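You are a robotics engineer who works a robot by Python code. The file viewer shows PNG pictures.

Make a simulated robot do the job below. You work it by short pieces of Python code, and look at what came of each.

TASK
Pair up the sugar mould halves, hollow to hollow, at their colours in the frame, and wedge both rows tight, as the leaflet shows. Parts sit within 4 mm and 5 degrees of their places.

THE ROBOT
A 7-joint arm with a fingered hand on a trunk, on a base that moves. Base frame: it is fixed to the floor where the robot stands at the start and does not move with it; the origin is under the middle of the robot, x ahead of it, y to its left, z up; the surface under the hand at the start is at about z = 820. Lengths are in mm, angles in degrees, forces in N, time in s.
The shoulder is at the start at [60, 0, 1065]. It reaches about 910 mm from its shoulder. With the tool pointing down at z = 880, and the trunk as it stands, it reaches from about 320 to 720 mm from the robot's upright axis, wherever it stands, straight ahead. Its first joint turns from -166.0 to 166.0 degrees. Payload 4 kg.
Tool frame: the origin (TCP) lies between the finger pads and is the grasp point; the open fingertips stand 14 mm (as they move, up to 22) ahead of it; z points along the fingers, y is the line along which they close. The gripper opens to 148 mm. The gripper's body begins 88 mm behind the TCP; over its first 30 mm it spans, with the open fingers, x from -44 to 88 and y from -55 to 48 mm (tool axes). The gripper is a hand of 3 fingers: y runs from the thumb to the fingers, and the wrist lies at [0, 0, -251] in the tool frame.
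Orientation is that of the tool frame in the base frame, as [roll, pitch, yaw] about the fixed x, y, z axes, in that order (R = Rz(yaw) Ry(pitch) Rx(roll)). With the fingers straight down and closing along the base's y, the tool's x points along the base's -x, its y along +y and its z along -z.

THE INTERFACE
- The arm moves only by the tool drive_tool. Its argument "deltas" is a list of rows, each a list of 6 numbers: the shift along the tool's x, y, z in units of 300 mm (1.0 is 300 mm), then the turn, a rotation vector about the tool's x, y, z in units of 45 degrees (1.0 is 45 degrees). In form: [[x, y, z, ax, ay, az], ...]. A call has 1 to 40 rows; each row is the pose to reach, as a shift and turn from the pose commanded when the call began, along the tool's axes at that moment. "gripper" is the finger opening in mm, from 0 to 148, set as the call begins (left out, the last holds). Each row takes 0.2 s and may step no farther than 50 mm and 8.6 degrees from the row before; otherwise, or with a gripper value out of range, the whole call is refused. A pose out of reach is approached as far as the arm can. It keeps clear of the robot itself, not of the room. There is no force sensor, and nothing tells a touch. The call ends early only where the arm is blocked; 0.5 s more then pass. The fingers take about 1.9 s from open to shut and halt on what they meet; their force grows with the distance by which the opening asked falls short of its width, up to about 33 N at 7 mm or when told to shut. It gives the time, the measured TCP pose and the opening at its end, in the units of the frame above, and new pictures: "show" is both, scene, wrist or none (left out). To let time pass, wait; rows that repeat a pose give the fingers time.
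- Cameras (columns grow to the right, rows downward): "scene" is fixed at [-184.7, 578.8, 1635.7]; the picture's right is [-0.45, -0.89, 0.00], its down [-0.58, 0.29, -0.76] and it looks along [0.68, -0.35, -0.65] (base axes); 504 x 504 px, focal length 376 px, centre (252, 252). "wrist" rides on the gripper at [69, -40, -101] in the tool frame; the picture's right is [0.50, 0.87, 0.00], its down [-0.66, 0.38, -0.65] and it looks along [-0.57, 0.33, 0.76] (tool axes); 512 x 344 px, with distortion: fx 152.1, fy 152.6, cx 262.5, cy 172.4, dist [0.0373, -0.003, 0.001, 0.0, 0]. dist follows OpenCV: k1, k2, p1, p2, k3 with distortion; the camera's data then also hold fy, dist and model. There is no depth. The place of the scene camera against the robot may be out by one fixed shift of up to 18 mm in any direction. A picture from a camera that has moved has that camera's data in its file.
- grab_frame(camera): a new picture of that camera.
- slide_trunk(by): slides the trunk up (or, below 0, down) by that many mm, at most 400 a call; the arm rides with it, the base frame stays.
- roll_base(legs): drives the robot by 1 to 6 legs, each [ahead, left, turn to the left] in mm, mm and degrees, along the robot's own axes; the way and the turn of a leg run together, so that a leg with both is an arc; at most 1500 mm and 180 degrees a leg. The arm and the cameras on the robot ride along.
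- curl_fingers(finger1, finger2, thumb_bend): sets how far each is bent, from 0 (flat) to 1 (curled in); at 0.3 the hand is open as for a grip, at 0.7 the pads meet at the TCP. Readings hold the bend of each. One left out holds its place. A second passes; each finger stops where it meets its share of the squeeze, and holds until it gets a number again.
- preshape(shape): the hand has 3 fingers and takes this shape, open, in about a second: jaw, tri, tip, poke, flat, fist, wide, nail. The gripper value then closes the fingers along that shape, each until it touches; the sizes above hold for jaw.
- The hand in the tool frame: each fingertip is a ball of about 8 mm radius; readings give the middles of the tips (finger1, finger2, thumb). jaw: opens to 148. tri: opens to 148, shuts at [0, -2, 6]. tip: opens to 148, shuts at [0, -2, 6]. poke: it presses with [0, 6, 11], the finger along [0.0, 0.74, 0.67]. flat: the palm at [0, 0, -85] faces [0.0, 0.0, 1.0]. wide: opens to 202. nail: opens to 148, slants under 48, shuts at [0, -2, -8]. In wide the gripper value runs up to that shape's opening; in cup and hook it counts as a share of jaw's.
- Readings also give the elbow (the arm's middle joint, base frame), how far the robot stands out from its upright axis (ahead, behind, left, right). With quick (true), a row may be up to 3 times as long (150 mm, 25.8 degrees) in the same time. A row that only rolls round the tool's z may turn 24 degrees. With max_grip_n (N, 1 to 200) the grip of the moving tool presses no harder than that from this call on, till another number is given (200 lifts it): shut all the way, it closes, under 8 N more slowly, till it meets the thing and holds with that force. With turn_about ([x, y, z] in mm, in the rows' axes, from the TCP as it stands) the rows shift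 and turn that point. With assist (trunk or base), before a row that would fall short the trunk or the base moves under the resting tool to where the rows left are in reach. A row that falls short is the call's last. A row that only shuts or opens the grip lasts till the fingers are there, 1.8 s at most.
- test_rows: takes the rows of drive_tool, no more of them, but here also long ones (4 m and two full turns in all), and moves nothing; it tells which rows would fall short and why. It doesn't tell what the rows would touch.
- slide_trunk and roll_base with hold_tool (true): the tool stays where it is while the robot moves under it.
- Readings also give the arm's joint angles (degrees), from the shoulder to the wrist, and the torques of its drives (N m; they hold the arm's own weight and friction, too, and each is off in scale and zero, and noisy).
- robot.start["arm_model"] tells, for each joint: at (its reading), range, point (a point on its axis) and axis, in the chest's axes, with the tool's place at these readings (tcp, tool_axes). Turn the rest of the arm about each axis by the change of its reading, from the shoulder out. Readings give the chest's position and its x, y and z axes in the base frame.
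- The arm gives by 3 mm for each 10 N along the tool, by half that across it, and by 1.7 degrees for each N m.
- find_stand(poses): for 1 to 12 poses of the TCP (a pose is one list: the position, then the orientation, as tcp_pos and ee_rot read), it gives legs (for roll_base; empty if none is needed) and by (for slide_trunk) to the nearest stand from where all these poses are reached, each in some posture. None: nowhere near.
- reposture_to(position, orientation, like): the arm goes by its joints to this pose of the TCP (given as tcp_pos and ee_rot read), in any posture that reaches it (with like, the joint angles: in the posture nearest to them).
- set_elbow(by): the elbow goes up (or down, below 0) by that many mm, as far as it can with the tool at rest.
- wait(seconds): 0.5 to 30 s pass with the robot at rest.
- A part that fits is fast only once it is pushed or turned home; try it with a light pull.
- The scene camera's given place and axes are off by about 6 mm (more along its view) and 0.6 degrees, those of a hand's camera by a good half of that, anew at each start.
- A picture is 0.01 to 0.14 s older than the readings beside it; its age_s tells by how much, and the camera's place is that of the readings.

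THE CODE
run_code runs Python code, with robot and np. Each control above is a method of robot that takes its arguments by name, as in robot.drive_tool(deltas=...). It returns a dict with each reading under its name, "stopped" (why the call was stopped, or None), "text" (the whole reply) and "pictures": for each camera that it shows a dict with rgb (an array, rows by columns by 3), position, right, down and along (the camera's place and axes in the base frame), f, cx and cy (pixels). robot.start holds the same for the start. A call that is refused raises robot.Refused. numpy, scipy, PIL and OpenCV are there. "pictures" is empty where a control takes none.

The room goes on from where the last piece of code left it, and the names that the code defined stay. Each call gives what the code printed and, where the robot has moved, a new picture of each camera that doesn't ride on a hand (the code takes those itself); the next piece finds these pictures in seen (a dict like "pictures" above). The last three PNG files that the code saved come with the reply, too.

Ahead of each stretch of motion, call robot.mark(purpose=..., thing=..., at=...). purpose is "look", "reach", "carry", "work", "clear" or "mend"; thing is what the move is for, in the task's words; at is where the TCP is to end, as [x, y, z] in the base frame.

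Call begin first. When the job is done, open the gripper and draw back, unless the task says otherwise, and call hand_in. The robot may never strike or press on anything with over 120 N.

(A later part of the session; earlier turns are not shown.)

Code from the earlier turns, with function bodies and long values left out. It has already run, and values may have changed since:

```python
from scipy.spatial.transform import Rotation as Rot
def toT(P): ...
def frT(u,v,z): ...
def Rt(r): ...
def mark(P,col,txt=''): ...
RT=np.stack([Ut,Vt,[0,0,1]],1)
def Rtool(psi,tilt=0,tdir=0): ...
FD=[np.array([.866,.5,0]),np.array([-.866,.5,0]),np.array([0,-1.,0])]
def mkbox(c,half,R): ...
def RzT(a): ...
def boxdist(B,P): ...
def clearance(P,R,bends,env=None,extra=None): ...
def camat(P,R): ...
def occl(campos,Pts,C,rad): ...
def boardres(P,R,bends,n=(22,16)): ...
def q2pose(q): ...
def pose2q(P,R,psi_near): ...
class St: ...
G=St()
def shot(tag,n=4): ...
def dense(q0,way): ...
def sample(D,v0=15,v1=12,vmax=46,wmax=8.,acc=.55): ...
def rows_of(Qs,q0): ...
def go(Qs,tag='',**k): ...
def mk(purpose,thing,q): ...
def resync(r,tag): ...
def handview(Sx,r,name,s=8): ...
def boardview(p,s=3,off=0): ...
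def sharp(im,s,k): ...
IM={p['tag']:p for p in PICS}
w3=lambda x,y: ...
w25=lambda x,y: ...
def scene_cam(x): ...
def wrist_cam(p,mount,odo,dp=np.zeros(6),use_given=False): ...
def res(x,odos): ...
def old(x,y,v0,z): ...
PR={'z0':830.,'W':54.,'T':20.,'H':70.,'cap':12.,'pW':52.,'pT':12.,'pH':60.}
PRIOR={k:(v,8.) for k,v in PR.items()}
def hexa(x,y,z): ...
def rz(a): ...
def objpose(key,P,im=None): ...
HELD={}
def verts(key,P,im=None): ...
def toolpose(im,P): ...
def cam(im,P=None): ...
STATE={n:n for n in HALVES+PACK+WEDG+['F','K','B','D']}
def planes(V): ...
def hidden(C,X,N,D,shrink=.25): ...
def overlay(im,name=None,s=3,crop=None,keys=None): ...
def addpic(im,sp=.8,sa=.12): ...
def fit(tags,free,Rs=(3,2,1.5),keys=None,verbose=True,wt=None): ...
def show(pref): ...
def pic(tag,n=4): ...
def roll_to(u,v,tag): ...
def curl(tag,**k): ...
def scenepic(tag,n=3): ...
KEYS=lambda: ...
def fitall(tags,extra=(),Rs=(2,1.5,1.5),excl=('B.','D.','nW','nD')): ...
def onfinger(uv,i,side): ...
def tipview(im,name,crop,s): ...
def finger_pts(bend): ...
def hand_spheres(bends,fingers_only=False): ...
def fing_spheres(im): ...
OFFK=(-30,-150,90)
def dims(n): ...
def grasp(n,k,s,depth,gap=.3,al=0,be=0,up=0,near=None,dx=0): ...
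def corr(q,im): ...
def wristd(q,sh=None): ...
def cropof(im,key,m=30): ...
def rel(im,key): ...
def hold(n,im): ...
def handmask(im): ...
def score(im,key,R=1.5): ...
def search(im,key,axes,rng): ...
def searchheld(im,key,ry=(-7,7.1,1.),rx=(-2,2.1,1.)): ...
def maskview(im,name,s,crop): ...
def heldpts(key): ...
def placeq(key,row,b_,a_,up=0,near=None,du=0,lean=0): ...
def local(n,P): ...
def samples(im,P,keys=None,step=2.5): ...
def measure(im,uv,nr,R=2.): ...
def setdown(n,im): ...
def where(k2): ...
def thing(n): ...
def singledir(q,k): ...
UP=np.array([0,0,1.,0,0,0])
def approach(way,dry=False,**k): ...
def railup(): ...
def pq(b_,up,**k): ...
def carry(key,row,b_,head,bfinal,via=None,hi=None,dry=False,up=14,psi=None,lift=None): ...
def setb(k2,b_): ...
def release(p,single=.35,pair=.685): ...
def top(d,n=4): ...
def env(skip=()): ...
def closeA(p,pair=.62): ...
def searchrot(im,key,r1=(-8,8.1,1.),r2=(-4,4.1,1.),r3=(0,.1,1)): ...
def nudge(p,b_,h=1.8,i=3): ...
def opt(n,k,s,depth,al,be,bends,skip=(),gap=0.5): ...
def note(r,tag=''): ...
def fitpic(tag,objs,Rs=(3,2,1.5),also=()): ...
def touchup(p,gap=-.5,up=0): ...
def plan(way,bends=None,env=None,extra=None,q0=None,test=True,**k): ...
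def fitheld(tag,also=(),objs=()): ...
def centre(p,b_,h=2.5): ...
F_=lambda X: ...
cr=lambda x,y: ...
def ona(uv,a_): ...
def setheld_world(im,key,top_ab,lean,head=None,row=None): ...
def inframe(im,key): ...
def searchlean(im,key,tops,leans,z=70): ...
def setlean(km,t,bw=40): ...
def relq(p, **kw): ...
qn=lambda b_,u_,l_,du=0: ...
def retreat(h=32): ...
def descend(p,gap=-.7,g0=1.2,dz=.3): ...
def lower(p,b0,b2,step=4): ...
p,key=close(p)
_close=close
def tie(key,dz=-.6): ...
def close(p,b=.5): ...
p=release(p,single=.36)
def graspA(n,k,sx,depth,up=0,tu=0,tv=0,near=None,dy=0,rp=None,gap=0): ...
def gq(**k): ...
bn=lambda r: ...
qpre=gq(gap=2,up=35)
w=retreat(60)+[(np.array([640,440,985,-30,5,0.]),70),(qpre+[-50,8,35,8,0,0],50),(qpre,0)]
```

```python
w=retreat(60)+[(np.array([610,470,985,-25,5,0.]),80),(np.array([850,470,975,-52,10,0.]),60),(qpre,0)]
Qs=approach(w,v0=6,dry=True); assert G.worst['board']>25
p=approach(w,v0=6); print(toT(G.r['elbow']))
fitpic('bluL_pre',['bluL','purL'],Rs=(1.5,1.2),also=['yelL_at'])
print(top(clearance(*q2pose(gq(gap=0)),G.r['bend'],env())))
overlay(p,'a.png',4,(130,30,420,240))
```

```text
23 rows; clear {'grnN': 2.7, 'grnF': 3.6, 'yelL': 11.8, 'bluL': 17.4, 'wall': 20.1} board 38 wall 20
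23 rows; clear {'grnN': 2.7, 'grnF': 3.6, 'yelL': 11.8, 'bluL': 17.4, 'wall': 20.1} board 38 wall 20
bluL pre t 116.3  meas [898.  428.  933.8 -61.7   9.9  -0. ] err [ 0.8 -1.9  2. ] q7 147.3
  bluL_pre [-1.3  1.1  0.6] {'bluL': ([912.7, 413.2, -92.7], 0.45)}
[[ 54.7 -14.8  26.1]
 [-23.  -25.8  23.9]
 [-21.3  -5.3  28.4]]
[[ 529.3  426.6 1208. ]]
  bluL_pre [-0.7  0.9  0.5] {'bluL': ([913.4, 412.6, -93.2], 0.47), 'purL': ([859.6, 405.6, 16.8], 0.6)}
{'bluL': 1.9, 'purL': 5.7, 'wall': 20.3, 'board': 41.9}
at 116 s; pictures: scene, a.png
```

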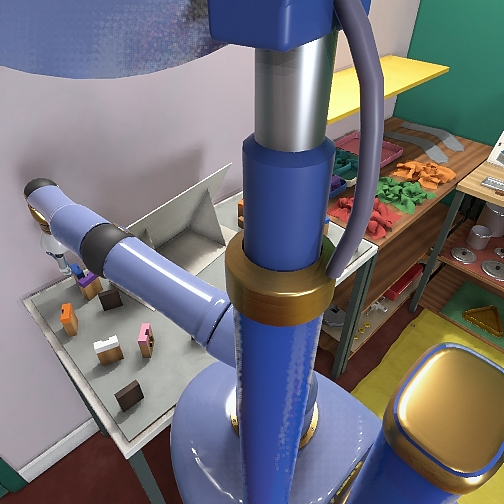

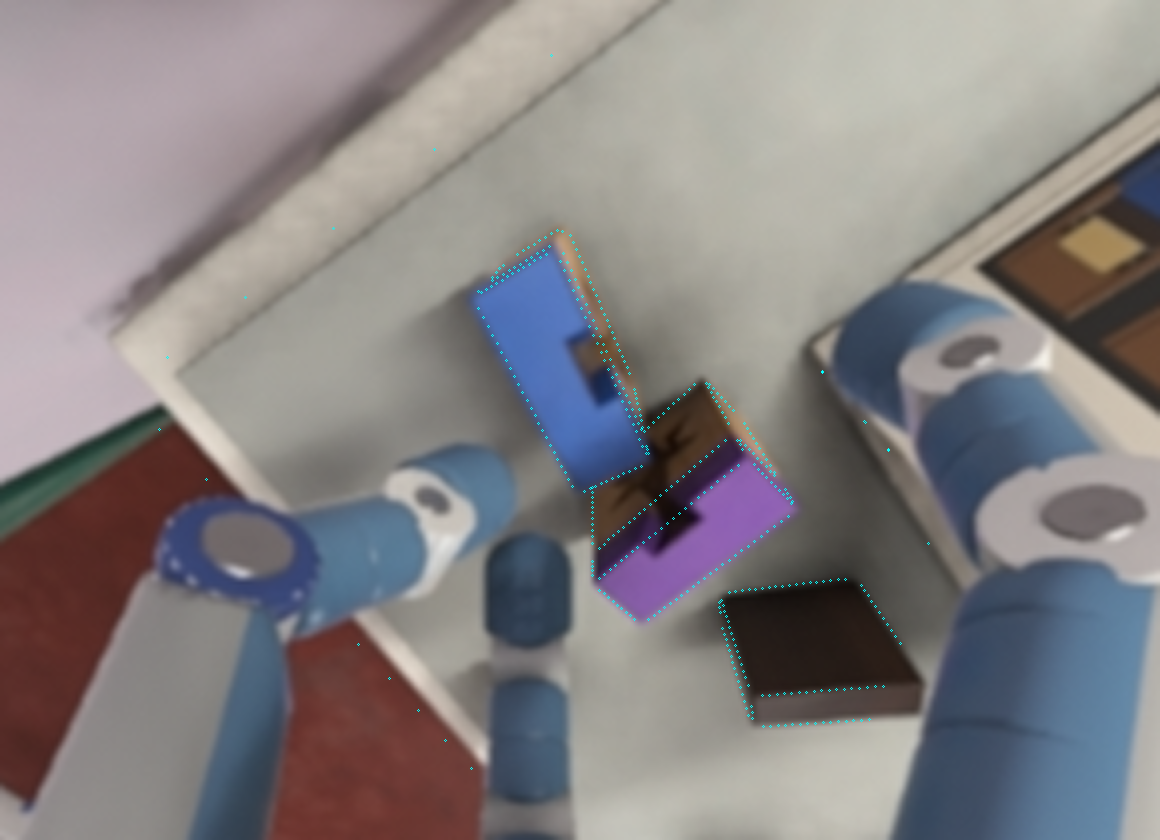

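```python
n='bluL'; G.job['dy']=-14.3
Qs=plan([(corr(gq(gap=2,up=9),p),6),(corr(gq(gap=.2),p),0)],env=env(),v0=12,v1=5,test=False)
go(Qs,n+' down'); p=pic(n+'_at'); fitpic(n+'_at',[n,'purL'],also=[n+'_pre','yelL_at']); r=rel(p,n); print(r)
assert -22.5<r[1:,0].mean()<-18 and r[:,2].max()<-4 and r[1:,1].min()>-27.5
curl('close',finger1=.68,finger2=.7,thumb_bend=.7)
if G.r['bend'][0]<.56: note(robot.wait(seconds=.5),'wait'); print(G.r['bend'],G.r['fingertips'])
key=hold(n,p); p=pic(n+'_held')
for c_ in 'xyzabc': PR[n+'_held:'+c_]=PR[n+'_at:'+c_]
searchheld(p,key,(-2,2.1,1),(-5,5.1,1)); fitpic(n+'_held',[key],Rs=(2.5,1.5,1.2)); print(rel(p,key)); o,Ro=objpose(key,PR,p); print(toT(o),np.degrees(RT.T@Ro[:,2]))
overlay(p,'a.png',4,(130,30,420,240))
```

```text
4 rows; clear {'bluL': 3.0, 'purL': 5.7, 'wall': 20.1, 'board': 41.2, 'table': 46.5} board 41 wall 20
bluL down t 117.5  meas [899.  426.7 896.3 -63.2  10.3   0.2] err [ 0.5 -1.8  1.9] q7 148.1
  bluL_at [ 0.8  1.2 -0.3] {'bluL': ([913.5, 412.7, -92.7], 0.49), 'purL': ([859.6, 405.5, 16.8], 0.66)}
[[ 55.8 -14.3 -13. ]
 [-22.1 -23.3 -14.5]
 [-19.9  -2.9  -9.9]]
close t 118.7  meas [898.8 426.8 896.4 -63.2  10.3   0.2] err [ 0.3 -1.8  2. ] q7 148.1
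  bend [0.51, 0.69, 0.7] tips [[37.2, 20.6, 10.4], [-6.5, 5.1, 6.8], [0.1, -8.1, 6.3]] open 32.6
wait t 119.2  meas [898.8 426.8 896.4 -63.2  10.3   0.2] err [ 0.3 -1.8  2. ] q7 148.1
[0.57, 0.69, 0.7] [[27.2, 15.3, 9.8], [-6.5, 5.1, 6.8], [0.1, -8.1, 6.3]]
search 0.39 (np.float64(0.0), np.float64(-1.0))
  bluL_held [ 0.9  1.2 -0.3] {'bluL@h': ([18.3, -6.4, -2.7, 0.3, 0.3, 0.5], 0.51)}
[[ 18.3 -12.  -15. ]
 [-16.  -20.4 -12.9]
 [-16.8  -6.   -9.9]]
[[913.7 414.  831.1]] [-0.4  0.1 57.3]
at 119 s; pictures: scene, a.png
```

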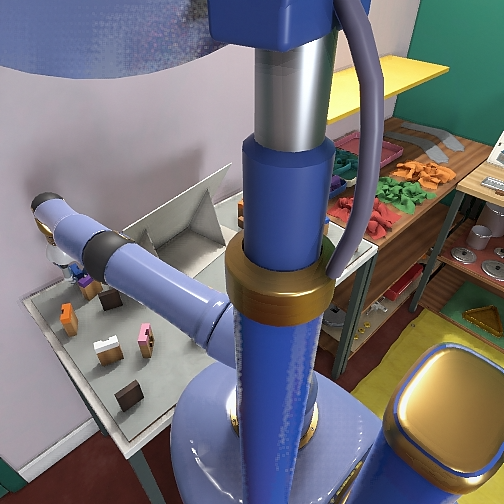

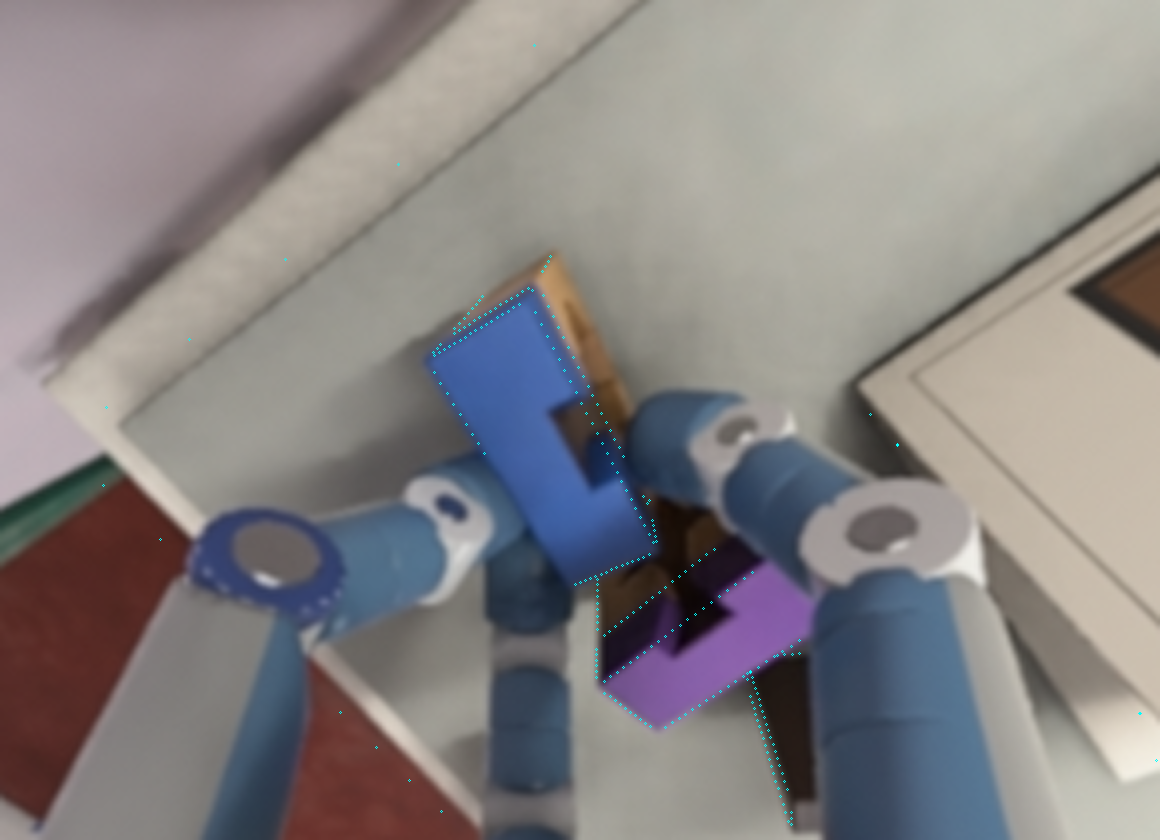

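```python
r=robot.grab_frame(camera='wrist'); print(r.get('bend'),r.get('fingertips'))
PRIOR[key+'.z']=(PR[key+'.z']-1,.8)
def tableq(key,u,v,a_,up=0):
    n=key.split('@')[0]; Ro=RT@rz(a_); Rh=Rot.from_rotvec(np.radians([PR[key+'.'+k] for k in 'abc'])).as_matrix()@HELD[key]; R=Ro@Rh.T
    return pose2q(frT(u,v,PR['z0']+up+dims(n)[2])-R@np.array([PR[key+'.'+k] for k in 'xyz']),R,G.q[3])
off=corr(np.zeros(6),p); qs=tableq(key,590,160,-70,14)+off; print(qs)
q0=G.q.copy()
w=[(q0+[0,2,45,0,0,0],20),(q0+[-20,50,100,3,1,0],40),(np.array([600,465,998,-48,10,2.]),80),(qs+[0,25,75,0,0,0],50),(qs,0)]
Qs=plan(w,env=env(),extra=heldpts(key),v0=8); assert G.worst['board']>22 and G.worst['purL']>4
mk('carry',thing('bluL'),qs-14*UP); go(Qs,'bluL out'); p=pic('bluL_out'); print(G.r['bend'],G.r['fingertips'])
fitpic('bluL_out',[key],Rs=(3,2.5,1.5,1.2)); o,Ro=objpose(key,PR,p); print(toT(o),np.degrees(RT.T@Ro[:,2]))
overlay(p,'a.png',5,(180,40,380,220))
```

```text
None None
[570.9 168.1 909.3 -40.    8.9   4. ]
19 rows; clear {'table': 2.3, 'purL': 9.1, 'wall': 20.4, 'pnkL': 26.8, 'whiL': 30.0} board 52 wall 20
bluL out t 123.5  meas [570.7 164.6 909.8 -40.    8.8   4.2] err [-0.2 -3.5  0.5] q7 53.3
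[0.58, 0.7, 0.7] [[25.2, 14.0, 10.7], [-7.2, 5.0, 6.6], [-0.4, -7.0, 4.8]]
  bluL_out [-0.   1.   0.9] {'bluL@h': ([20.0, -7.3, -3.6, -1.8, -2.9, -0.9], 0.39)}
[[585.7 158.4 847. ]] [ 3.7 -0.3 57.2]
at 124 s; pictures: scene, a.png
```

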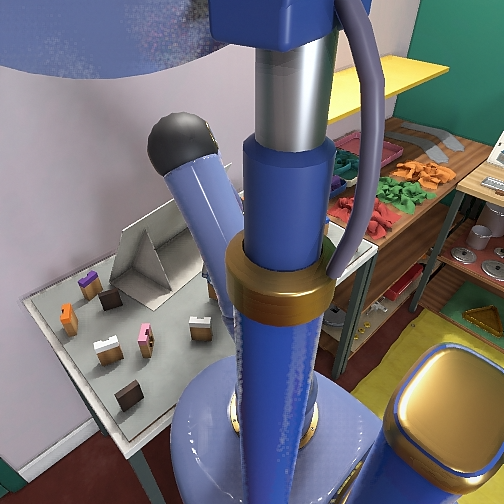

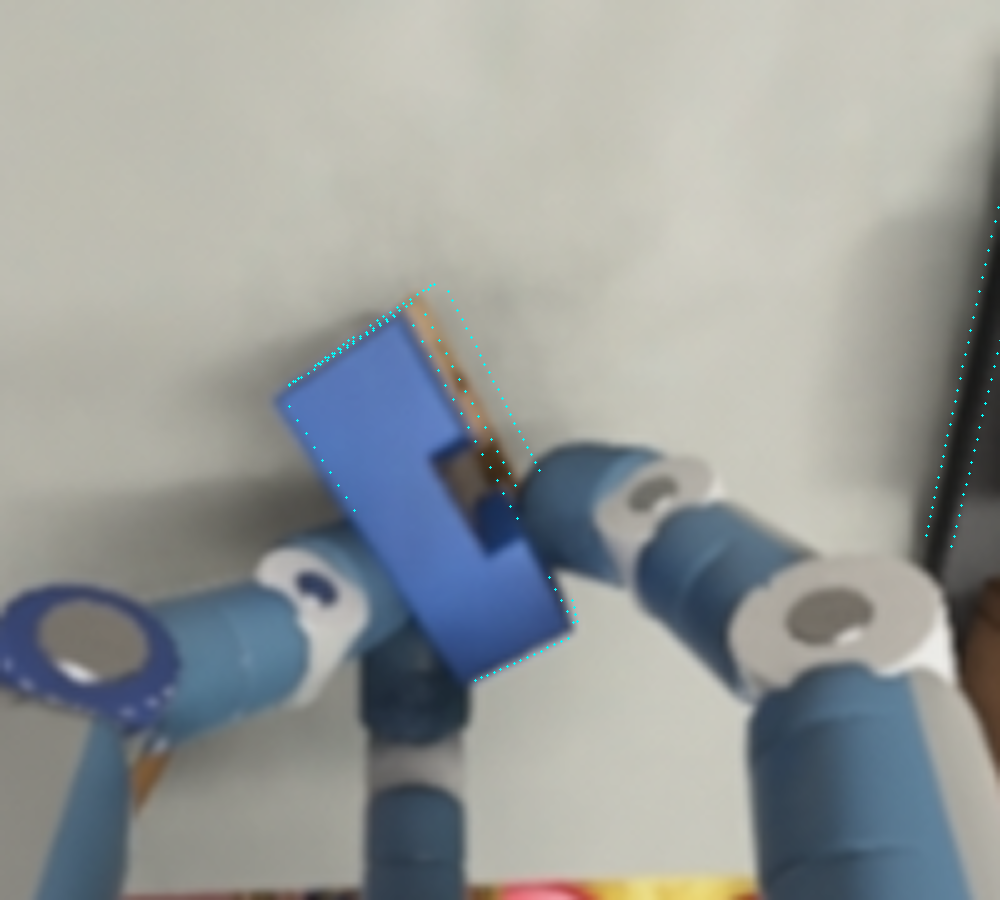

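```python
for c_ in 'xyabc': PRIOR[key+'.'+c_]=(PR[key+'.'+c_],5)
searchrot(p,key,(-8,8.1,1.),(-2,2.1,1.),(-4,4.1,2)); searchheld(p,key,(-2,2.1,1),(-3,3.1,1))
fitpic('bluL_out',[key],Rs=(3,2.5,2,1.5,1.2)); o,Ro=objpose(key,PR,p); print(toT(o),np.degrees(RT.T@Ro[:,2]),rel(p,key))
overlay(p,'a.png',5,(180,40,380,220))
```

```text
search 0.63 (np.float64(8.0), np.float64(0.0), np.float64(0.0))
search 0.63 (np.float64(0.0), np.float64(0.0))
  bluL_out [-0.   1.   0.9] {'bluL@h': ([20.2, -7.4, -3.5, 1.3, -9.9, -0.3], 0.71)}
[[581.8 166.6 847.9]] [ 7.1 -7.1 56.4] [[ 16.8 -12.9 -15.4]
 [-16.1 -20.5 -18.1]
 [-16.3  -7.6 -13.1]]
at 124 s; pictures: a.png
```

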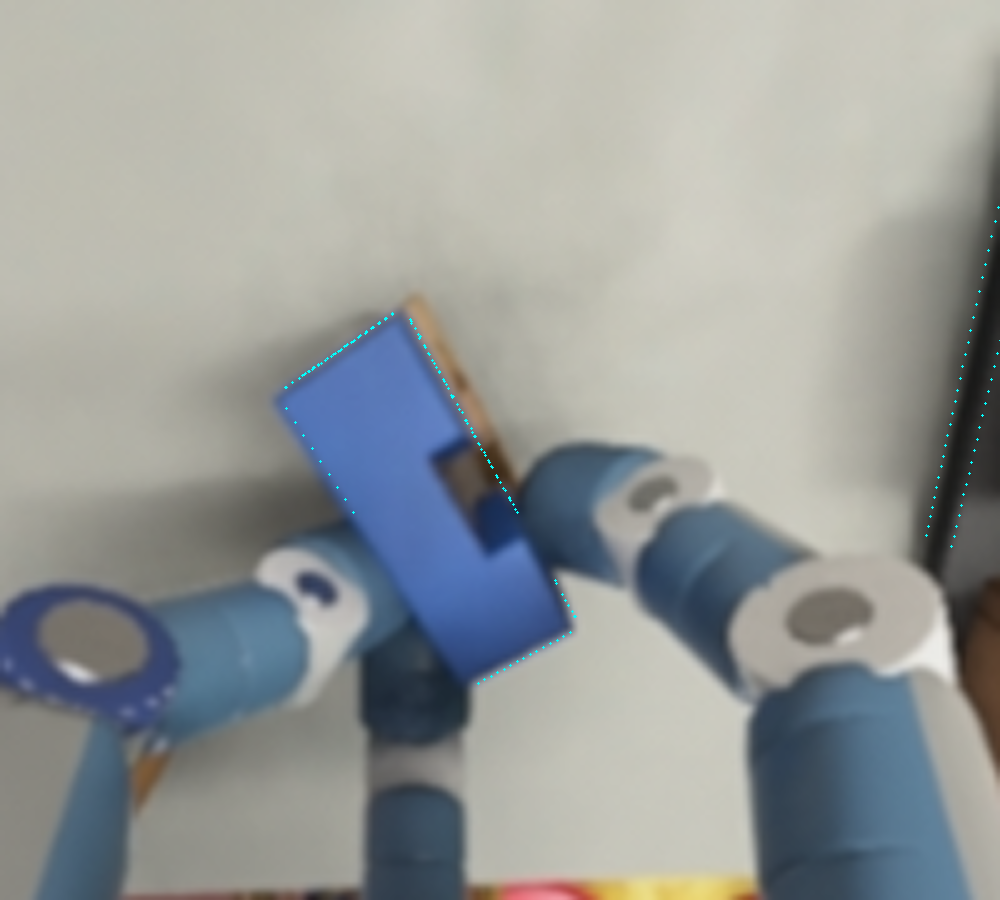

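```python
for k_,x_ in zip('abc',HELD[key][:,1]*-4.3): PR[key+'.'+k_]+=x_
for c_ in 'abc': PRIOR[key+'.'+c_]=(PR[key+'.'+c_],1.)
fitpic('bluL_out',[key],Rs=(1.5,1.2)); o,Ro=objpose(key,PR,p); print(toT(o),np.degrees(RT.T@Ro[:,2]))
overlay(p,'b.png',5,(200,70,340,200))
qa=corr(tableq(key,586,162,-70,8),p); qb=corr(tableq(key,586,162,-70,2),p); qc=corr(tableq(key,586,162,-70,-.7),p)
go(np.array([qa,qb,qc]),'set'); p=pic('bluL_set'); fitpic('bluL_set',[key],Rs=(2,1.5,1.2)); o,Ro=objpose(key,PR,p); print(toT(o),np.degrees(RT.T@Ro[:,2]))
overlay(p,'a.png',5,(200,70,340,200))
```

```text
bluL_out [-0.   1.   0.9] {'bluL@h': ([20.0, -7.5, -3.5, -0.4, -6.6, -0.9], 0.57)}
[[583.5 162.6 847.3]] [ 5.7 -3.7 56.9]
set t 124.5  meas [569.1 171.4 892.1 -42.1  14.4  -0.4] err [ 1.5 -0.9  0.6] q7 39.0
  bluL_set [ 0.2 -1.   0.3] {'bluL@h': ([20.4, -8.1, -4.5, -0.4, -7.3, -1.1], 0.62)}
[[587.  163.  831.9]] [ 0.6 -0.2 57.3]
at 125 s; pictures: scene, b.png, a.png
```

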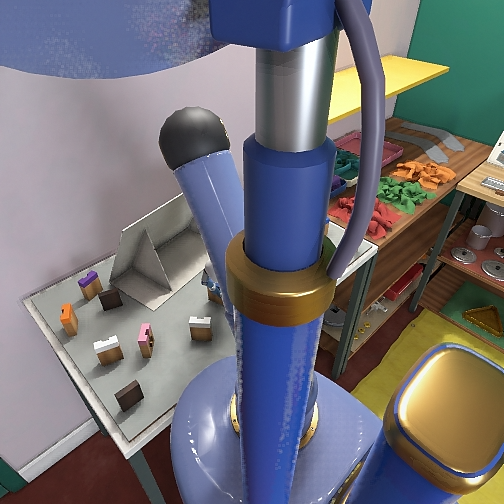

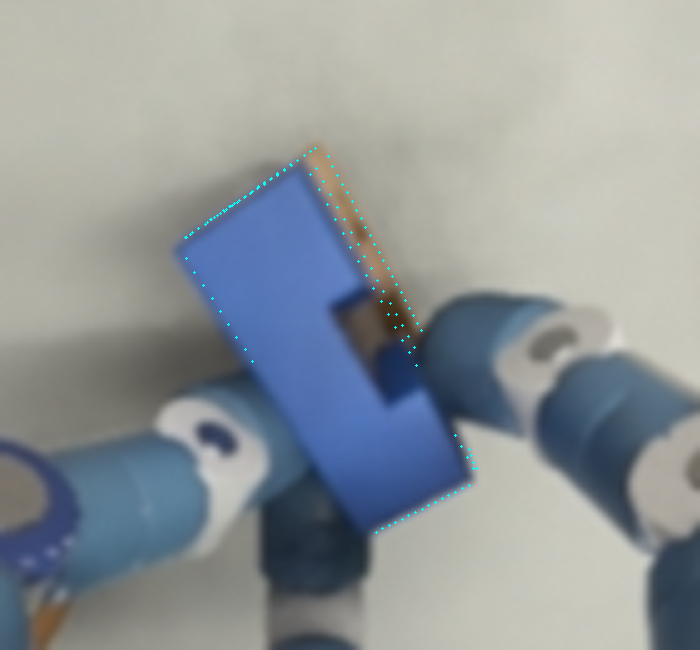

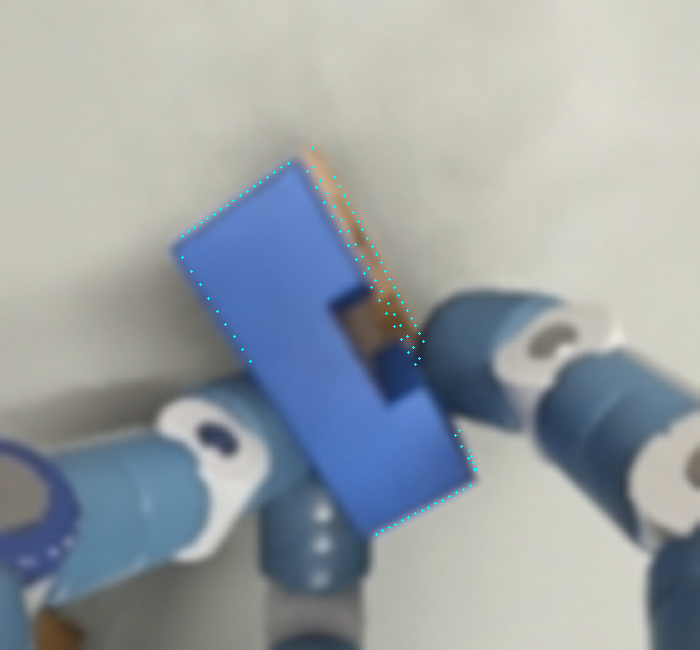

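```python
mk('clear',thing('bluL'),G.q+50*UP)
curl('open',finger1=.36,finger2=.68,thumb_bend=.68)
o,Ro=objpose(key,PR,p); c_=toT(o)[0]; x_=RT.T@Ro[:,0]
for k_,v_ in (('u',c_[0]),('v',c_[1]),('a',np.degrees(np.arctan2(x_[1],x_[0])))): PR['bluL@t.'+k_]=float(v_); PRIOR['bluL@t.'+k_]=(float(v_),4)
STATE['bluL']='bluL@t'; p=pic('bluL_t'); fitpic('bluL_t',['bluL@t']); print(rel(p,'bluL@t'))
G.lastk=0
Qs=plan([(G.q-4*singledir(G.q,0)+4*UP,2),(G.q-5*singledir(G.q,0)+55*UP,30),(np.array([555,-10,970,13,0,0.]),0)],env=env(),v0=6)
go(Qs,'retreat'); mk('reach',thing('bluR'),[551,-292,898])
roll_to(153,90,'rollM'); p=pic('M1'); fitpic('M1',['bluR','pnkR']); overlay(p,'a.png',3,(60,0,480,280))
```

```text
open t 125.8  meas [567.9 170.8 891.9 -42.1  14.3  -0.3] err [ 0.3 -1.5  0.4] q7 39.0
  bend [0.44, 0.68, 0.68] tips [[47.6, 26.8, 9.9], [-9.1, 5.9, 5.7], [-0.3, -12.3, 6.6]] open 47.0
  bluL_t [ 1.1  0.3 -0.3] {'bluL@t': ([587.6, 162.7, -70.0], 0.57)}
[[ 41.3 -14.3 -15.5]
 [-18.6 -22.5 -18.5]
 [-19.5  -2.7 -14.8]]
11 rows; clear {'bluL': 5.0, 'table': 45.8, 'grnN': 55.3, 'F14': 55.8, 'F2': 59.2} board 109 wall 342
retreat t 128.5  meas [557.7 -12.3 968.1  13.3   0.2   0.1] err [ 2.7 -2.3 -1.9] q7 9.8
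rollM t 130.6  meas [ 562.6 -252.4  967.9   13.2    0.2    0. ] err [0. 0. 0.] q7 10.0
base [151.5  99.6] 16.5
chest [ 154.7   98.5 1136.5]
  M1 [0.2 0.3 0.1] {'bluR': ([580.6, -301.5, 74.7], 0.88), 'pnkR': ([458.8, -300.0, 80.6], 0.8)}
at 131 s; pictures: scene, a.png
```

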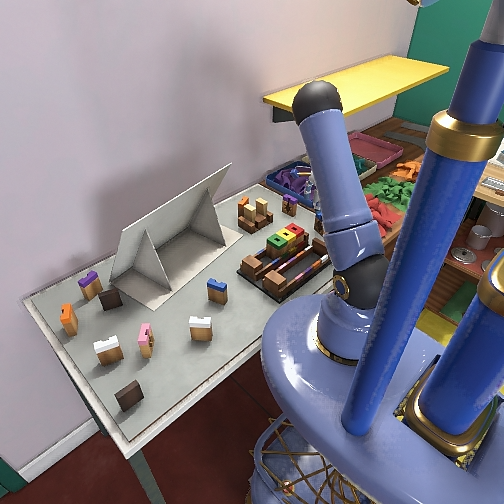

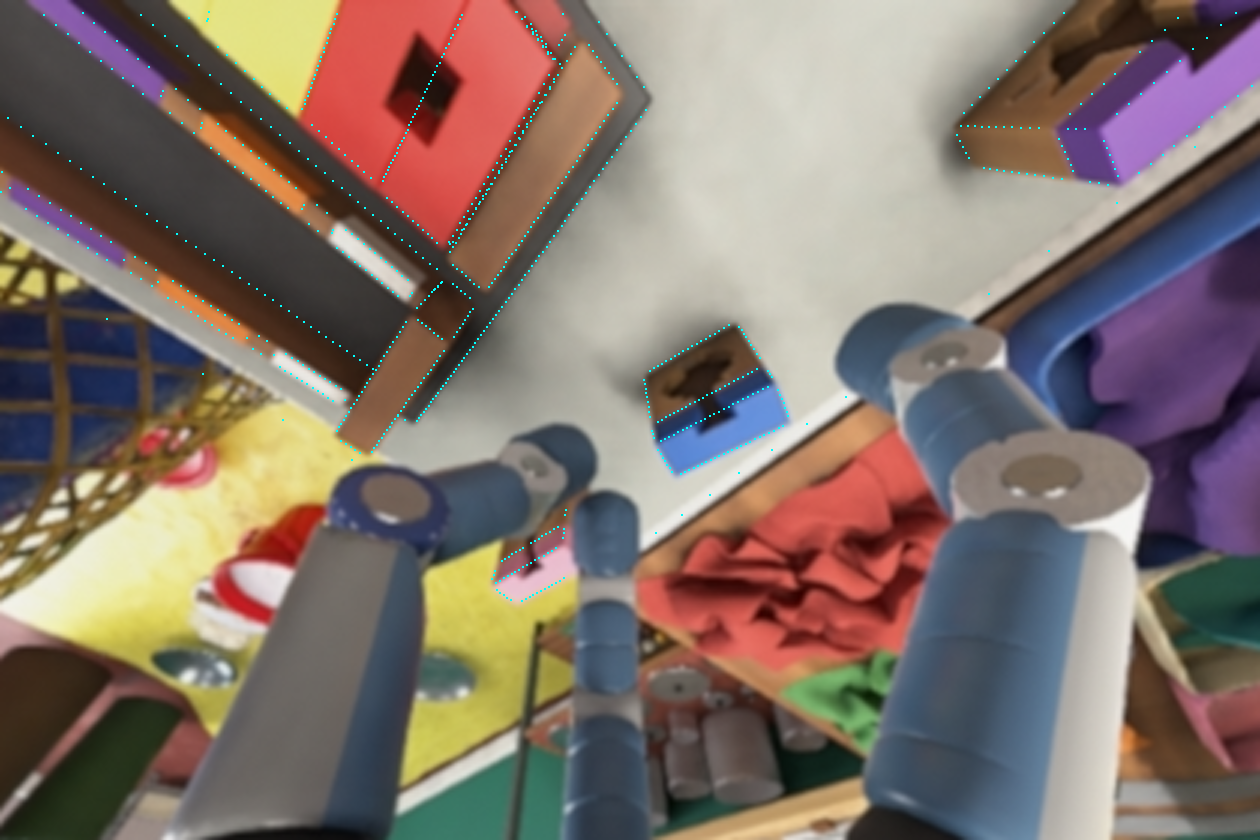

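```python
REF=['S0','M1']
G.job=dict(n='bluR',k=0,s=-1,depth=12,al=2,be=0,dx=.7); n='bluR'
def atcheck():
    n=G.job['n']; p=pic(n+'_at'); fitpic(n+'_at',[STATE[n]],also=REF); r=rel(p,STATE[n]); print(r.round(1).tolist())
    k=G.job['k']; pr=np.delete(r,k,0).mean(0); G.ok=abs(pr[0])<2.3 and abs(r[k,0])<3.5 and -1<abs(pr[1])-dims(n)[1]/2-8<3.5 and abs(-pr[2]-G.job['depth'])<3 and r[k,2]<-3.5
    print('ok',G.ok); return p,r
Qs=plan([(corr(gq(gap=2,up=45),p),22),(corr(gq(gap=2,up=8),p),6),(corr(gq(gap=-.3),p),0)],env=env(),v0=12,v1=5)
go(Qs,n+' down',max_grip_n=G.force); p,r=atcheck()
assert G.ok
p,key=close(p)
p,bt=carry(key,1,146,90,130,hi=1000)
assert G.sc>.4
p,bt=centre(p,136)
overlay(p,'a.png',4,(150,30,420,240))
```

```text
6 rows; clear {'bluR': 1.6, 'pnkR': 37.5, 'table': 49.8, 'F1': 55.6, 'F13': 56.8} board 186 wall 347
bluR down t 132.3  meas [ 550.7 -291.4  895.8   14.8    1.9   -0.7] err [-1.   1.9 -0.2] q7 0.9
  bluR_at [ 1.2 -0.2  0.2] {'bluR': ([580.5, -301.6, 74.8], 0.85)}
[[1.7, -40.0, -8.8], [-7.9, 34.9, -11.8], [12.2, 36.4, -12.8]]
ok True
close t 133.5  meas [ 550.8 -291.4  896.    14.8    1.9   -0.7] err [-1.   1.8  0. ] q7 0.8
  bend [0.42, 0.7, 0.7] tips [[51.3, 30.9, 7.1], [-7.4, 4.0, 5.6], [1.1, -8.3, 5.3]] open 49.5
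search 0.65 (np.float64(2.0), np.float64(0.0))
  bluR_held [ 1.3 -0.2  0.3] {'bluR@h': ([23.3, 15.7, -4.7, -0.3, 0.4, 0.8], 0.83)}
[[  1.3 -32.2 -10.8]
 [ -5.7  32.  -11.2]
 [  9.2  31.  -11. ]]
bottom [ 578.9 -301.4  832.1] lean [-0.5  0.2]
[562.3 -37.3 949.9  31.    1.7  -0.2]
11 rows; clear {'table': 5.9, 'grnN': 8.9, 'F20': 13.6, 'F15': 13.7, 'grnF': 16.1} board 151 wall 351
bluR carry t 136.9  meas [561.6 -37.  952.9  30.7   1.5   0.2] err [-0.5  1.6  3.3] q7 17.8
  bluR_over [ 0.5  0.1 -1.5] {'bluR@h': ([23.7, 16.1, -5.1, 1.4, 1.6, 0.2], 0.65)}
bluR@h bottom [  0.2 149.1  43.8] top [  0.3 146.  113.7] heading 90.4 lean -2.5
bluR centre t 138.0  meas [561.7 -49.  937.5  30.7   1.5  -2.3] err [-0.1 -0.3  1.3] q7 17.4
  bluR_over2 [ 0.6 -0.1 -1. ] {'bluR@h': ([23.7, 16.1, -5.0, 1.4, 1.7, 0.1], 0.71)}
bluR@h bottom [  0.4 134.   28.8] top [  0.4 134.   98.8] heading 90.5 lean -0.0
at 138 s; pictures: scene, a.png
```

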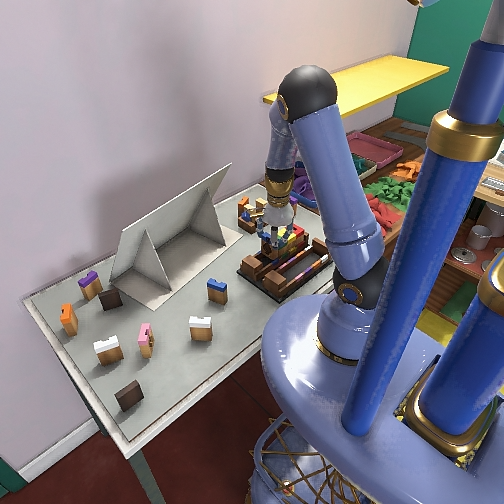

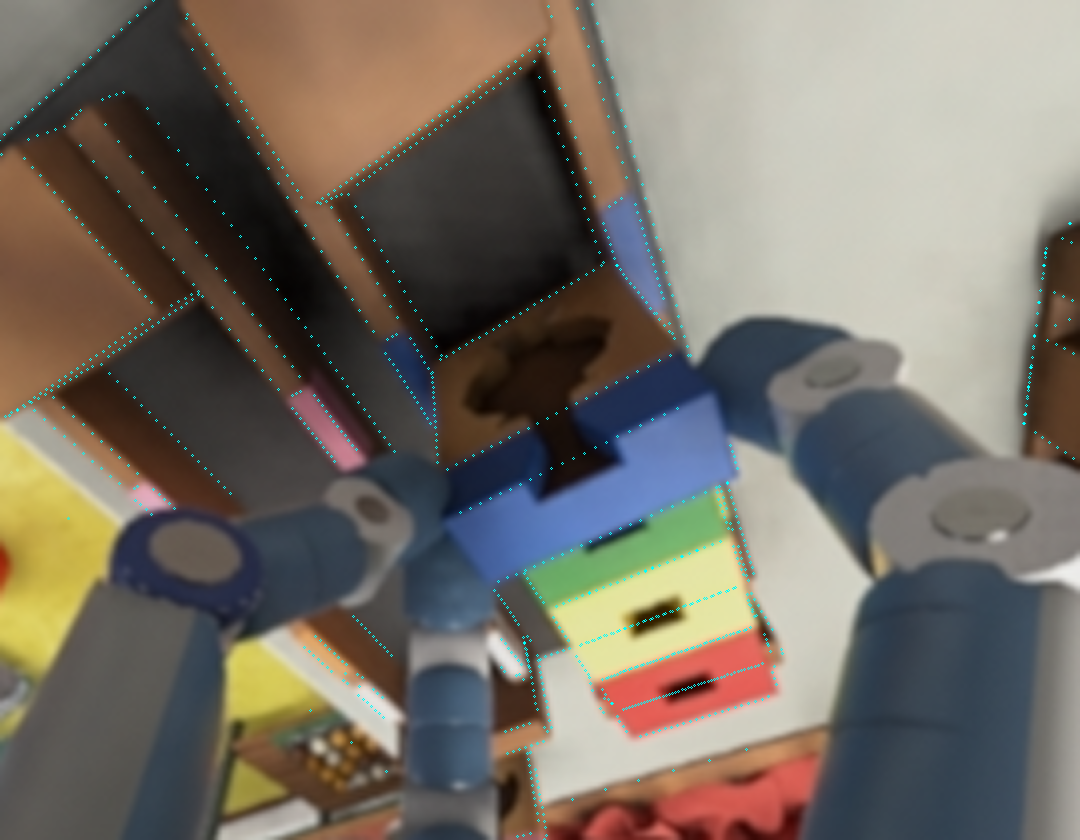

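```python
def approach(way,dry=False,**k):
    n=G.job['n']; Qs=plan(way,env=env(),**k)
    if dry: return Qs
    mk('reach',thing(n),gq()); go(Qs,n+' pre',max_grip_n=G.force); p=pic(n+'_pre'); fitpic(n+'_pre',[STATE[n]],also=REF); print(rel(p,STATE[n]).round(1).tolist()); return p
p,bt=lower(p,135,130.1)
assert G.ok
p=release(p,single=.36); overlay(p,'b.png',4,(150,30,420,240))
G.job=dict(n='bluL',k=0,s=1,depth=12,al=2,be=0,dx=-.5)
qpre=gq(gap=1.5,up=30); print(qpre)
p=approach(retreat(50)+[(qpre+[0,-15,28,-4,0,0],30),(qpre,0)],v0=6)
p,r=descend(p)
assert G.ok
p,key=close(p)
p,bt=carry(key,1,166,-90,150,hi=975)
assert G.sc>.4
p,bt=centre(p,156)
overlay(p,'a.png',4,(150,30,420,240))
```

```text
bluR lower t 139.7  meas [560.6 -54.1 908.   30.1   1.6  -2.4] err [-0.8 -1.8  0.4] q7 14.3
  bluR_down [0.9 1.2 0.2] {'bluR@h': ([24.4, 16.2, -5.1, 2.3, 1.2, 0.5], 0.52)}
bluR@h bottom [ -0.2 130.6   0.6] top [  0.6 130.2  70.6] heading 89.6 lean -0.4
ok True
open t 140.6  meas [560.7 -54.3 907.9  30.1   1.7  -2.4] err [-0.7 -2.   0.3] q7 14.2
  bend [0.36, 0.68, 0.68] tips [[62.5, 35.8, 5.8], [-10.3, 6.1, 5.4], [0.1, -11.8, 6.1]] open 63.0
fit {'bluR_rel': (936, 0.21)}
{'redF': [0.4, 9.9, 90.0], 'redN': [1.5, 30.0, -89.9], 'yelR': [0.3, 50.0, 90.1], 'yelL': [0.8, 69.9, -89.8], 'grnF': [1.2, 89.8, 90.1], 'grnN': [1.2, 110.8, -89.4], 'bluR': [1.0, 130.2, 90.1]} [[1.1, -42.8, -8.9], [-9.5, 35.1, -10.4], [11.2, 35.0, -12.1]]
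[557.7 152.4 926.1  50.    1.9   0.7]
9 rows; clear {'bluR': 3.0, 'grnN': 3.2, 'grnF': 12.2, 'bluL': 13.2, 'F15': 25.1} board 146 wall 345
bluL pre t 142.9  meas [557.3 151.4 929.4  49.9   2.2   0.4] err [-0.4 -0.9  3.3] q7 32.5
  bluL_pre [ 0.2  0.3 -0.9] {'bluL@t': ([587.4, 163.0, -69.2], 0.75)}
[[0.8, 40.3, 23.5], [10.3, -37.7, 21.0], [-10.4, -37.3, 20.2]]
3 rows; clear {'bluL': 0.7, 'table': 47.8, 'gusset': 66.2, 'whiN': 69.2, 'F14': 69.8} board 150 wall 350
bluL down t 143.8  meas [559.8 154.3 896.4  50.9   1.6   0.8] err [-0.   0.7  2.4] q7 25.9
  bluL_at [-0.2  0.4 -1.4] {'bluL@t': ([587.4, 163.0, -69.3], 0.72)}
[[-2.6, 43.4, -10.5], [8.3, -34.4, -12.6], [-12.4, -34.4, -13.2]]
ok True
close t 145.1  meas [559.9 154.2 896.7  50.9   1.7   0.8] err [0.1 0.5 2.7] q7 25.8
  bend [0.42, 0.7, 0.7] tips [[51.5, 30.7, 9.3], [-7.1, 4.8, 6.2], [-0.2, -8.9, 6.5]] open 49.4
search 0.58 (np.float64(-1.0), np.float64(0.0))
  bluL_held [-0.3  0.3 -1.2] {'bluL@h': ([23.2, 16.3, -5.9, 0.3, -0.0, 1.0], 0.71)}
[[ -2.4  32.2 -14.1]
 [  5.8 -31.4 -13.2]
 [ -9.5 -32.6 -13.5]]
bottom [586.6 162.5 832.3] lean [ 0.2 -0.3]
[562.1 -16.9 948.6  31.3   2.   -0. ]
8 rows; clear {'table': 5.2, 'F14': 7.5, 'F20': 12.5, 'F15': 12.5, 'bluR': 14.8} board 138 wall 351
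bluL carry t 147.0  meas [558.5 -17.1 950.8  31.    1.8   0.1] err [-3.8  0.7  3.7] q7 20.0
  bluL_over [ 1.9 -0.6 -1.9] {'bluL@h': ([23.4, 16.5, -6.0, 1.3, -0.4, 1.0], 0.66)}
bluL@h bottom [ -3.  165.5  42.3] top [ -1.8 164.7 112.3] heading -90.2 lean -0.7
bluL centre t 148.0  meas [561.7 -27.1 937.6  31.7   2.7  -0.8] err [-2.4 -0.4  2.9] q7 16.8
  bluL_over2 [ 1.2  0.  -1.3] {'bluL@h': ([23.5, 16.5, -6.0, 1.2, -0.6, 1.0], 0.75)}
bluL@h bottom [  0.8 155.4  30.1] top [  1.  155.8 100.2] heading -89.7 lean 0.3
at 148 s; pictures: scene, b.png, a.png
```

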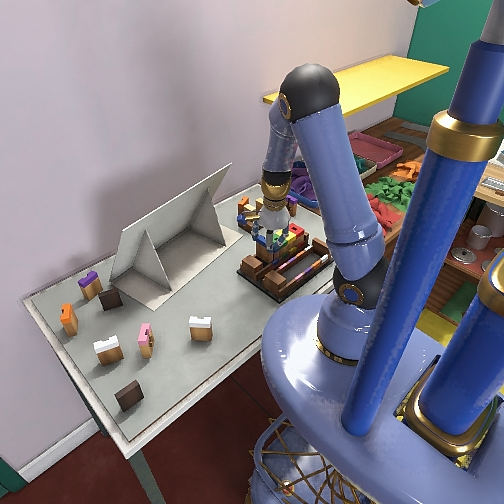

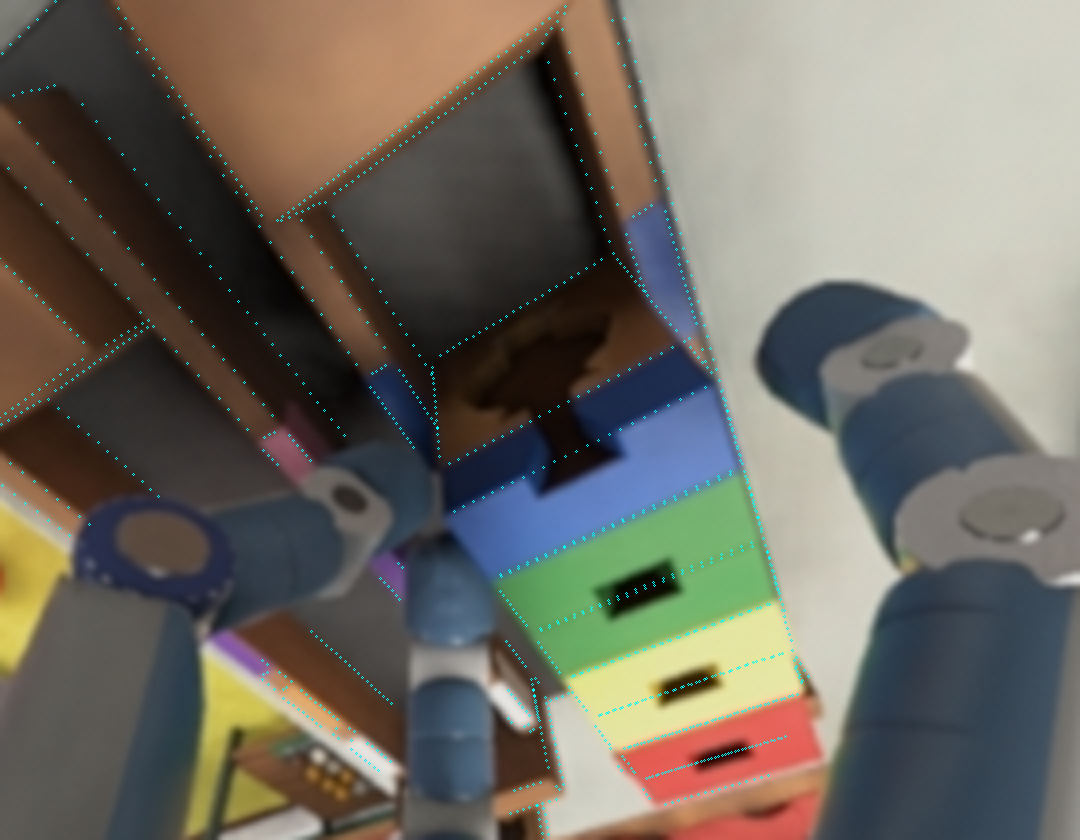

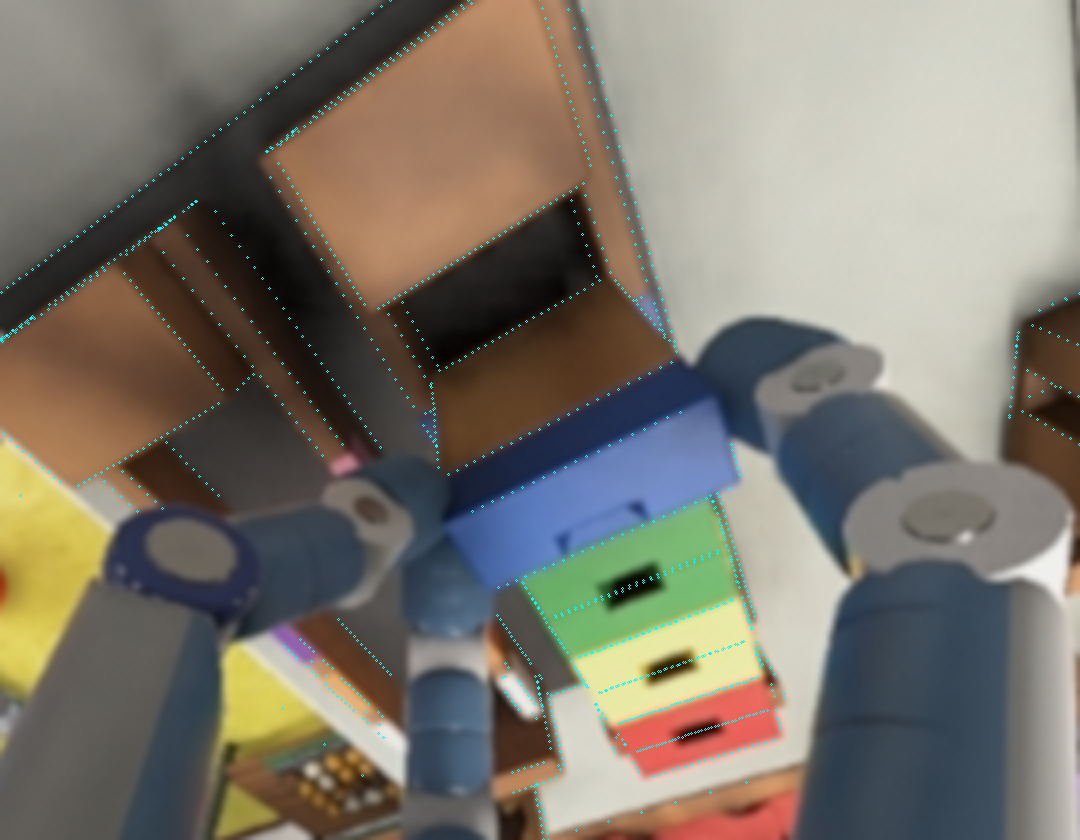

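```python
p,bt=lower(p,155,150.2)
assert G.ok
p=release(p,single=.36); overlay(p,'b.png',4,(150,30,420,240))
G.job=dict(n='whiL',k=2,s=1,depth=9.5,al=2,be=0,dx=.8)
qpre=gq(gap=1.5,up=38); print(qpre, top(clearance(*q2pose(gq()),[.685,.685,.36],env())))
G.force=11
n='whiL'; Qs=approach(retreat(55)+[(qpre+[-5,-40,25,4,0,0],40),(qpre,0)],v0=6,dry=True)
mk('reach',thing(n),gq()); go(Qs,n+' pre',max_grip_n=G.force)
curl('shape',finger1=.685,finger2=.685,thumb_bend=.36)
```

```text
bluL lower t 149.8  meas [561.5 -31.  907.6  31.1   3.   -0.5] err [-1.6  1.1  2.9] q7 11.7
  bluL_down [ 1.5 -0.6 -1.4] {'bluL@h': ([23.4, 16.4, -6.0, 1.8, 0.7, 0.3], 0.49)}
bluL@h bottom [  1.8 152.3   0.2] top [  0.8 150.9  70.2] heading -89.4 lean -1.1
ok True
open t 150.9  meas [561.7 -31.  907.6  31.1   3.2  -0.4] err [-1.4  1.   2.9] q7 11.7
  bend [0.36, 0.68, 0.68] tips [[61.5, 35.0, 7.5], [-9.9, 5.9, 6.3], [0.2, -12.5, 6.9]] open 62.3
fit {'bluL_rel': (906, 0.23)}
{'redF': [0.4, 9.9, 90.0], 'redN': [1.5, 30.0, -89.9], 'yelR': [0.3, 49.9, 90.1], 'yelL': [0.8, 69.9, -89.8], 'grnF': [1.2, 89.8, 90.1], 'grnN': [1.0, 110.5, -89.8], 'bluR': [0.9, 130.4, 89.4], 'bluL': [0.6, 150.6, -88.6]} [[-2.8, 43.3, -11.0], [7.2, -33.2, -13.8], [-13.8, -33.4, -14.6]]
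[611.4 446.3 936.6 -19.5   0.7   1.9] {'whiL': 1.6, 'pnkL': 18.6, 'table': 52.5, 'pakN': 85.1}
15 rows; clear {'bluL': 0.6, 'bluR': 1.0, 'grnN': 9.9, 'F14': 13.7, 'whiL': 21.1} board 36 wall 276
whiL pre t 154.4  meas [610.3 447.5 938.2 -19.7   0.8   1.6] err [-1.1  1.2  1.6] q7 127.7
shape t 155.6  meas [610.5 447.1 938.4 -19.7   0.9   1.8] err [-0.9  0.8  1.8] q7 127.6
  bend [0.49, 0.68, 0.57] tips [[40.6, 22.8, 9.2], [-9.9, 5.9, 6.3], [-1.1, -46.1, 11.2]] open 65.2
at 156 s; pictures: scene, b.png
```

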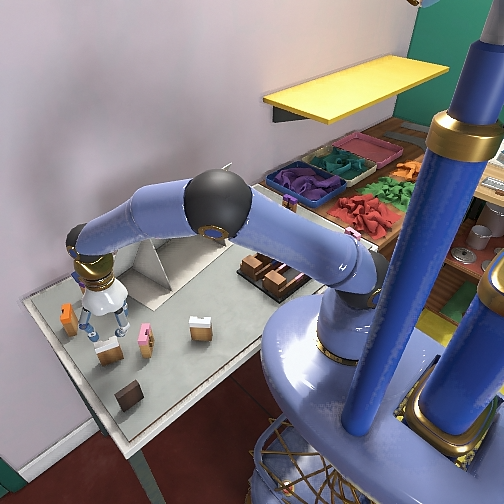

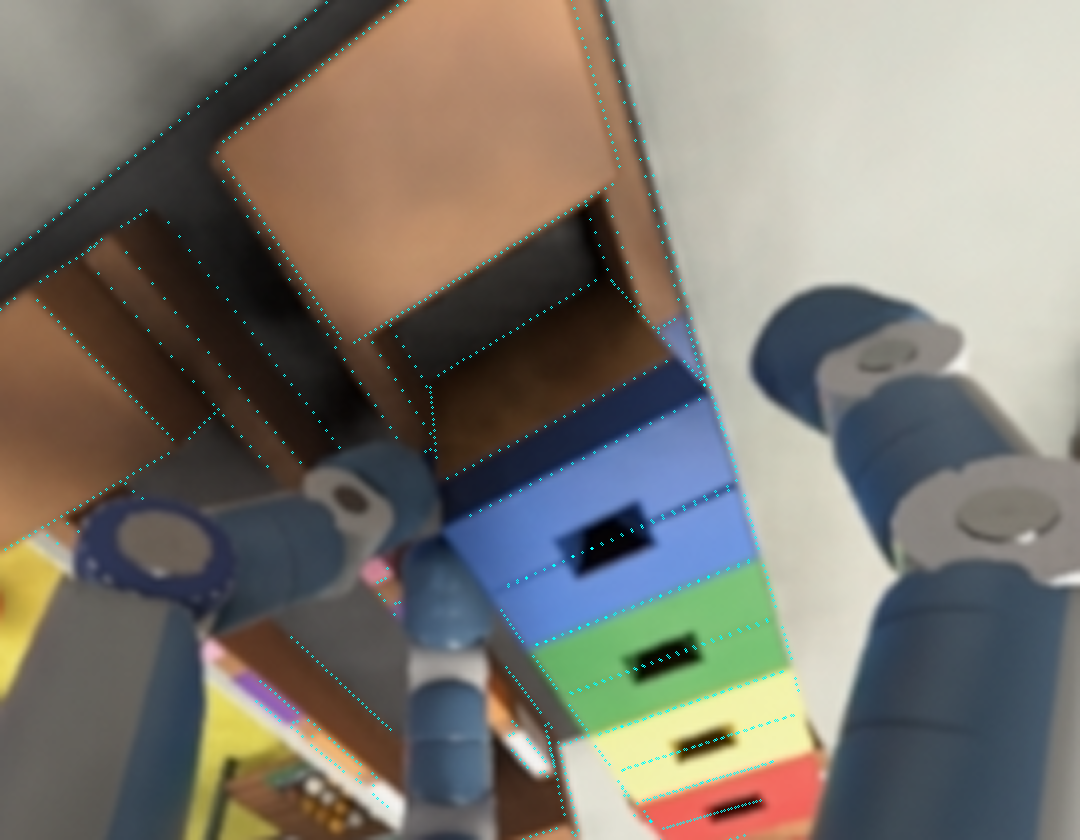

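```python
note(robot.wait(seconds=.5),'wait'); print(G.r['bend'],G.r['fingertips'])
REF=['S0','L1']
p=pic(n+'_pre'); fitpic(n+'_pre',[STATE[n]],also=REF); print(rel(p,STATE[n]).round(1).tolist())
assert abs(G.r['bend'][0]-.685)<.02 and abs(G.r['bend'][2]-.36)<.02
p,r=descend(p)
if G.ok: p,key=close(p)
overlay(p,'a.png',4,(110,30,380,240))
```

```text
wait t 156.1  meas [610.5 447.1 938.4 -19.7   0.9   1.8] err [-0.9  0.8  1.8] q7 127.6
[0.53, 0.68, 0.49] [[31.9, 19.0, 8.7], [-9.9, 5.9, 6.3], [-1.0, -65.1, 9.5]]
  whiL_pre [-1.   0.4  0.1] {'whiL': ([621.4, 476.2, -19.7], 0.79)}
[[30.4, -49.4, 27.3], [-11.4, -36.4, 30.0], [-2.5, 34.7, 29.3]]
Traceback (most recent call last):
  File "code76", line 5, in <module>
    assert abs(G.r['bend'][0]-.685)<.02 and abs(G.r['bend'][2]-.36)<.02
           ^^^^^^^^^^^^^^^^^^^^^^^^^^^^^^^^^^^^^^^^^^^^^^^^^^^^^^^^^^^^
AssertionError
at 156 s; pictures: scene
```

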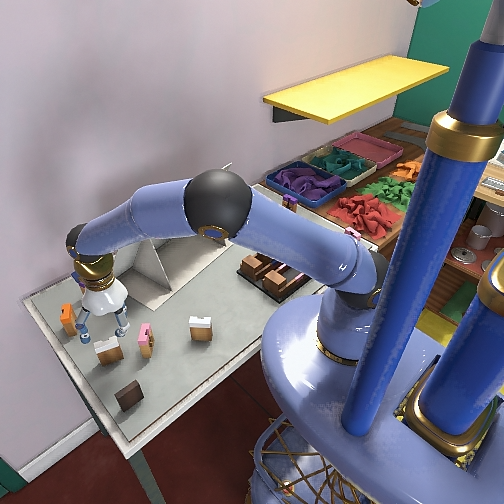

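```python
note(robot.wait(seconds=1.3),'wait'); print(G.r['bend'],G.r['fingertips'])
p=pic(n+'_pre'); fitpic(n+'_pre',[STATE[n]],also=REF); print(rel(p,STATE[n]).round(1).tolist())
overlay(p,'a.png',4,(110,30,380,240))
```

```text
wait t 157.4  meas [610.5 447.1 938.4 -19.7   0.9   1.8] err [-0.9  0.8  1.8] q7 127.6
[0.67, 0.68, 0.37] [[11.3, 7.0, 6.0], [-9.9, 5.9, 6.3], [-0.2, -75.2, 6.3]]
  whiL_pre [-1.   0.5 -0. ] {'whiL': ([621.5, 476.2, -19.6], 0.68)}
[[9.7, -37.4, 30.2], [-11.5, -36.3, 29.9], [-1.8, 44.7, 32.7]]
at 157 s; pictures: scene, a.png
```

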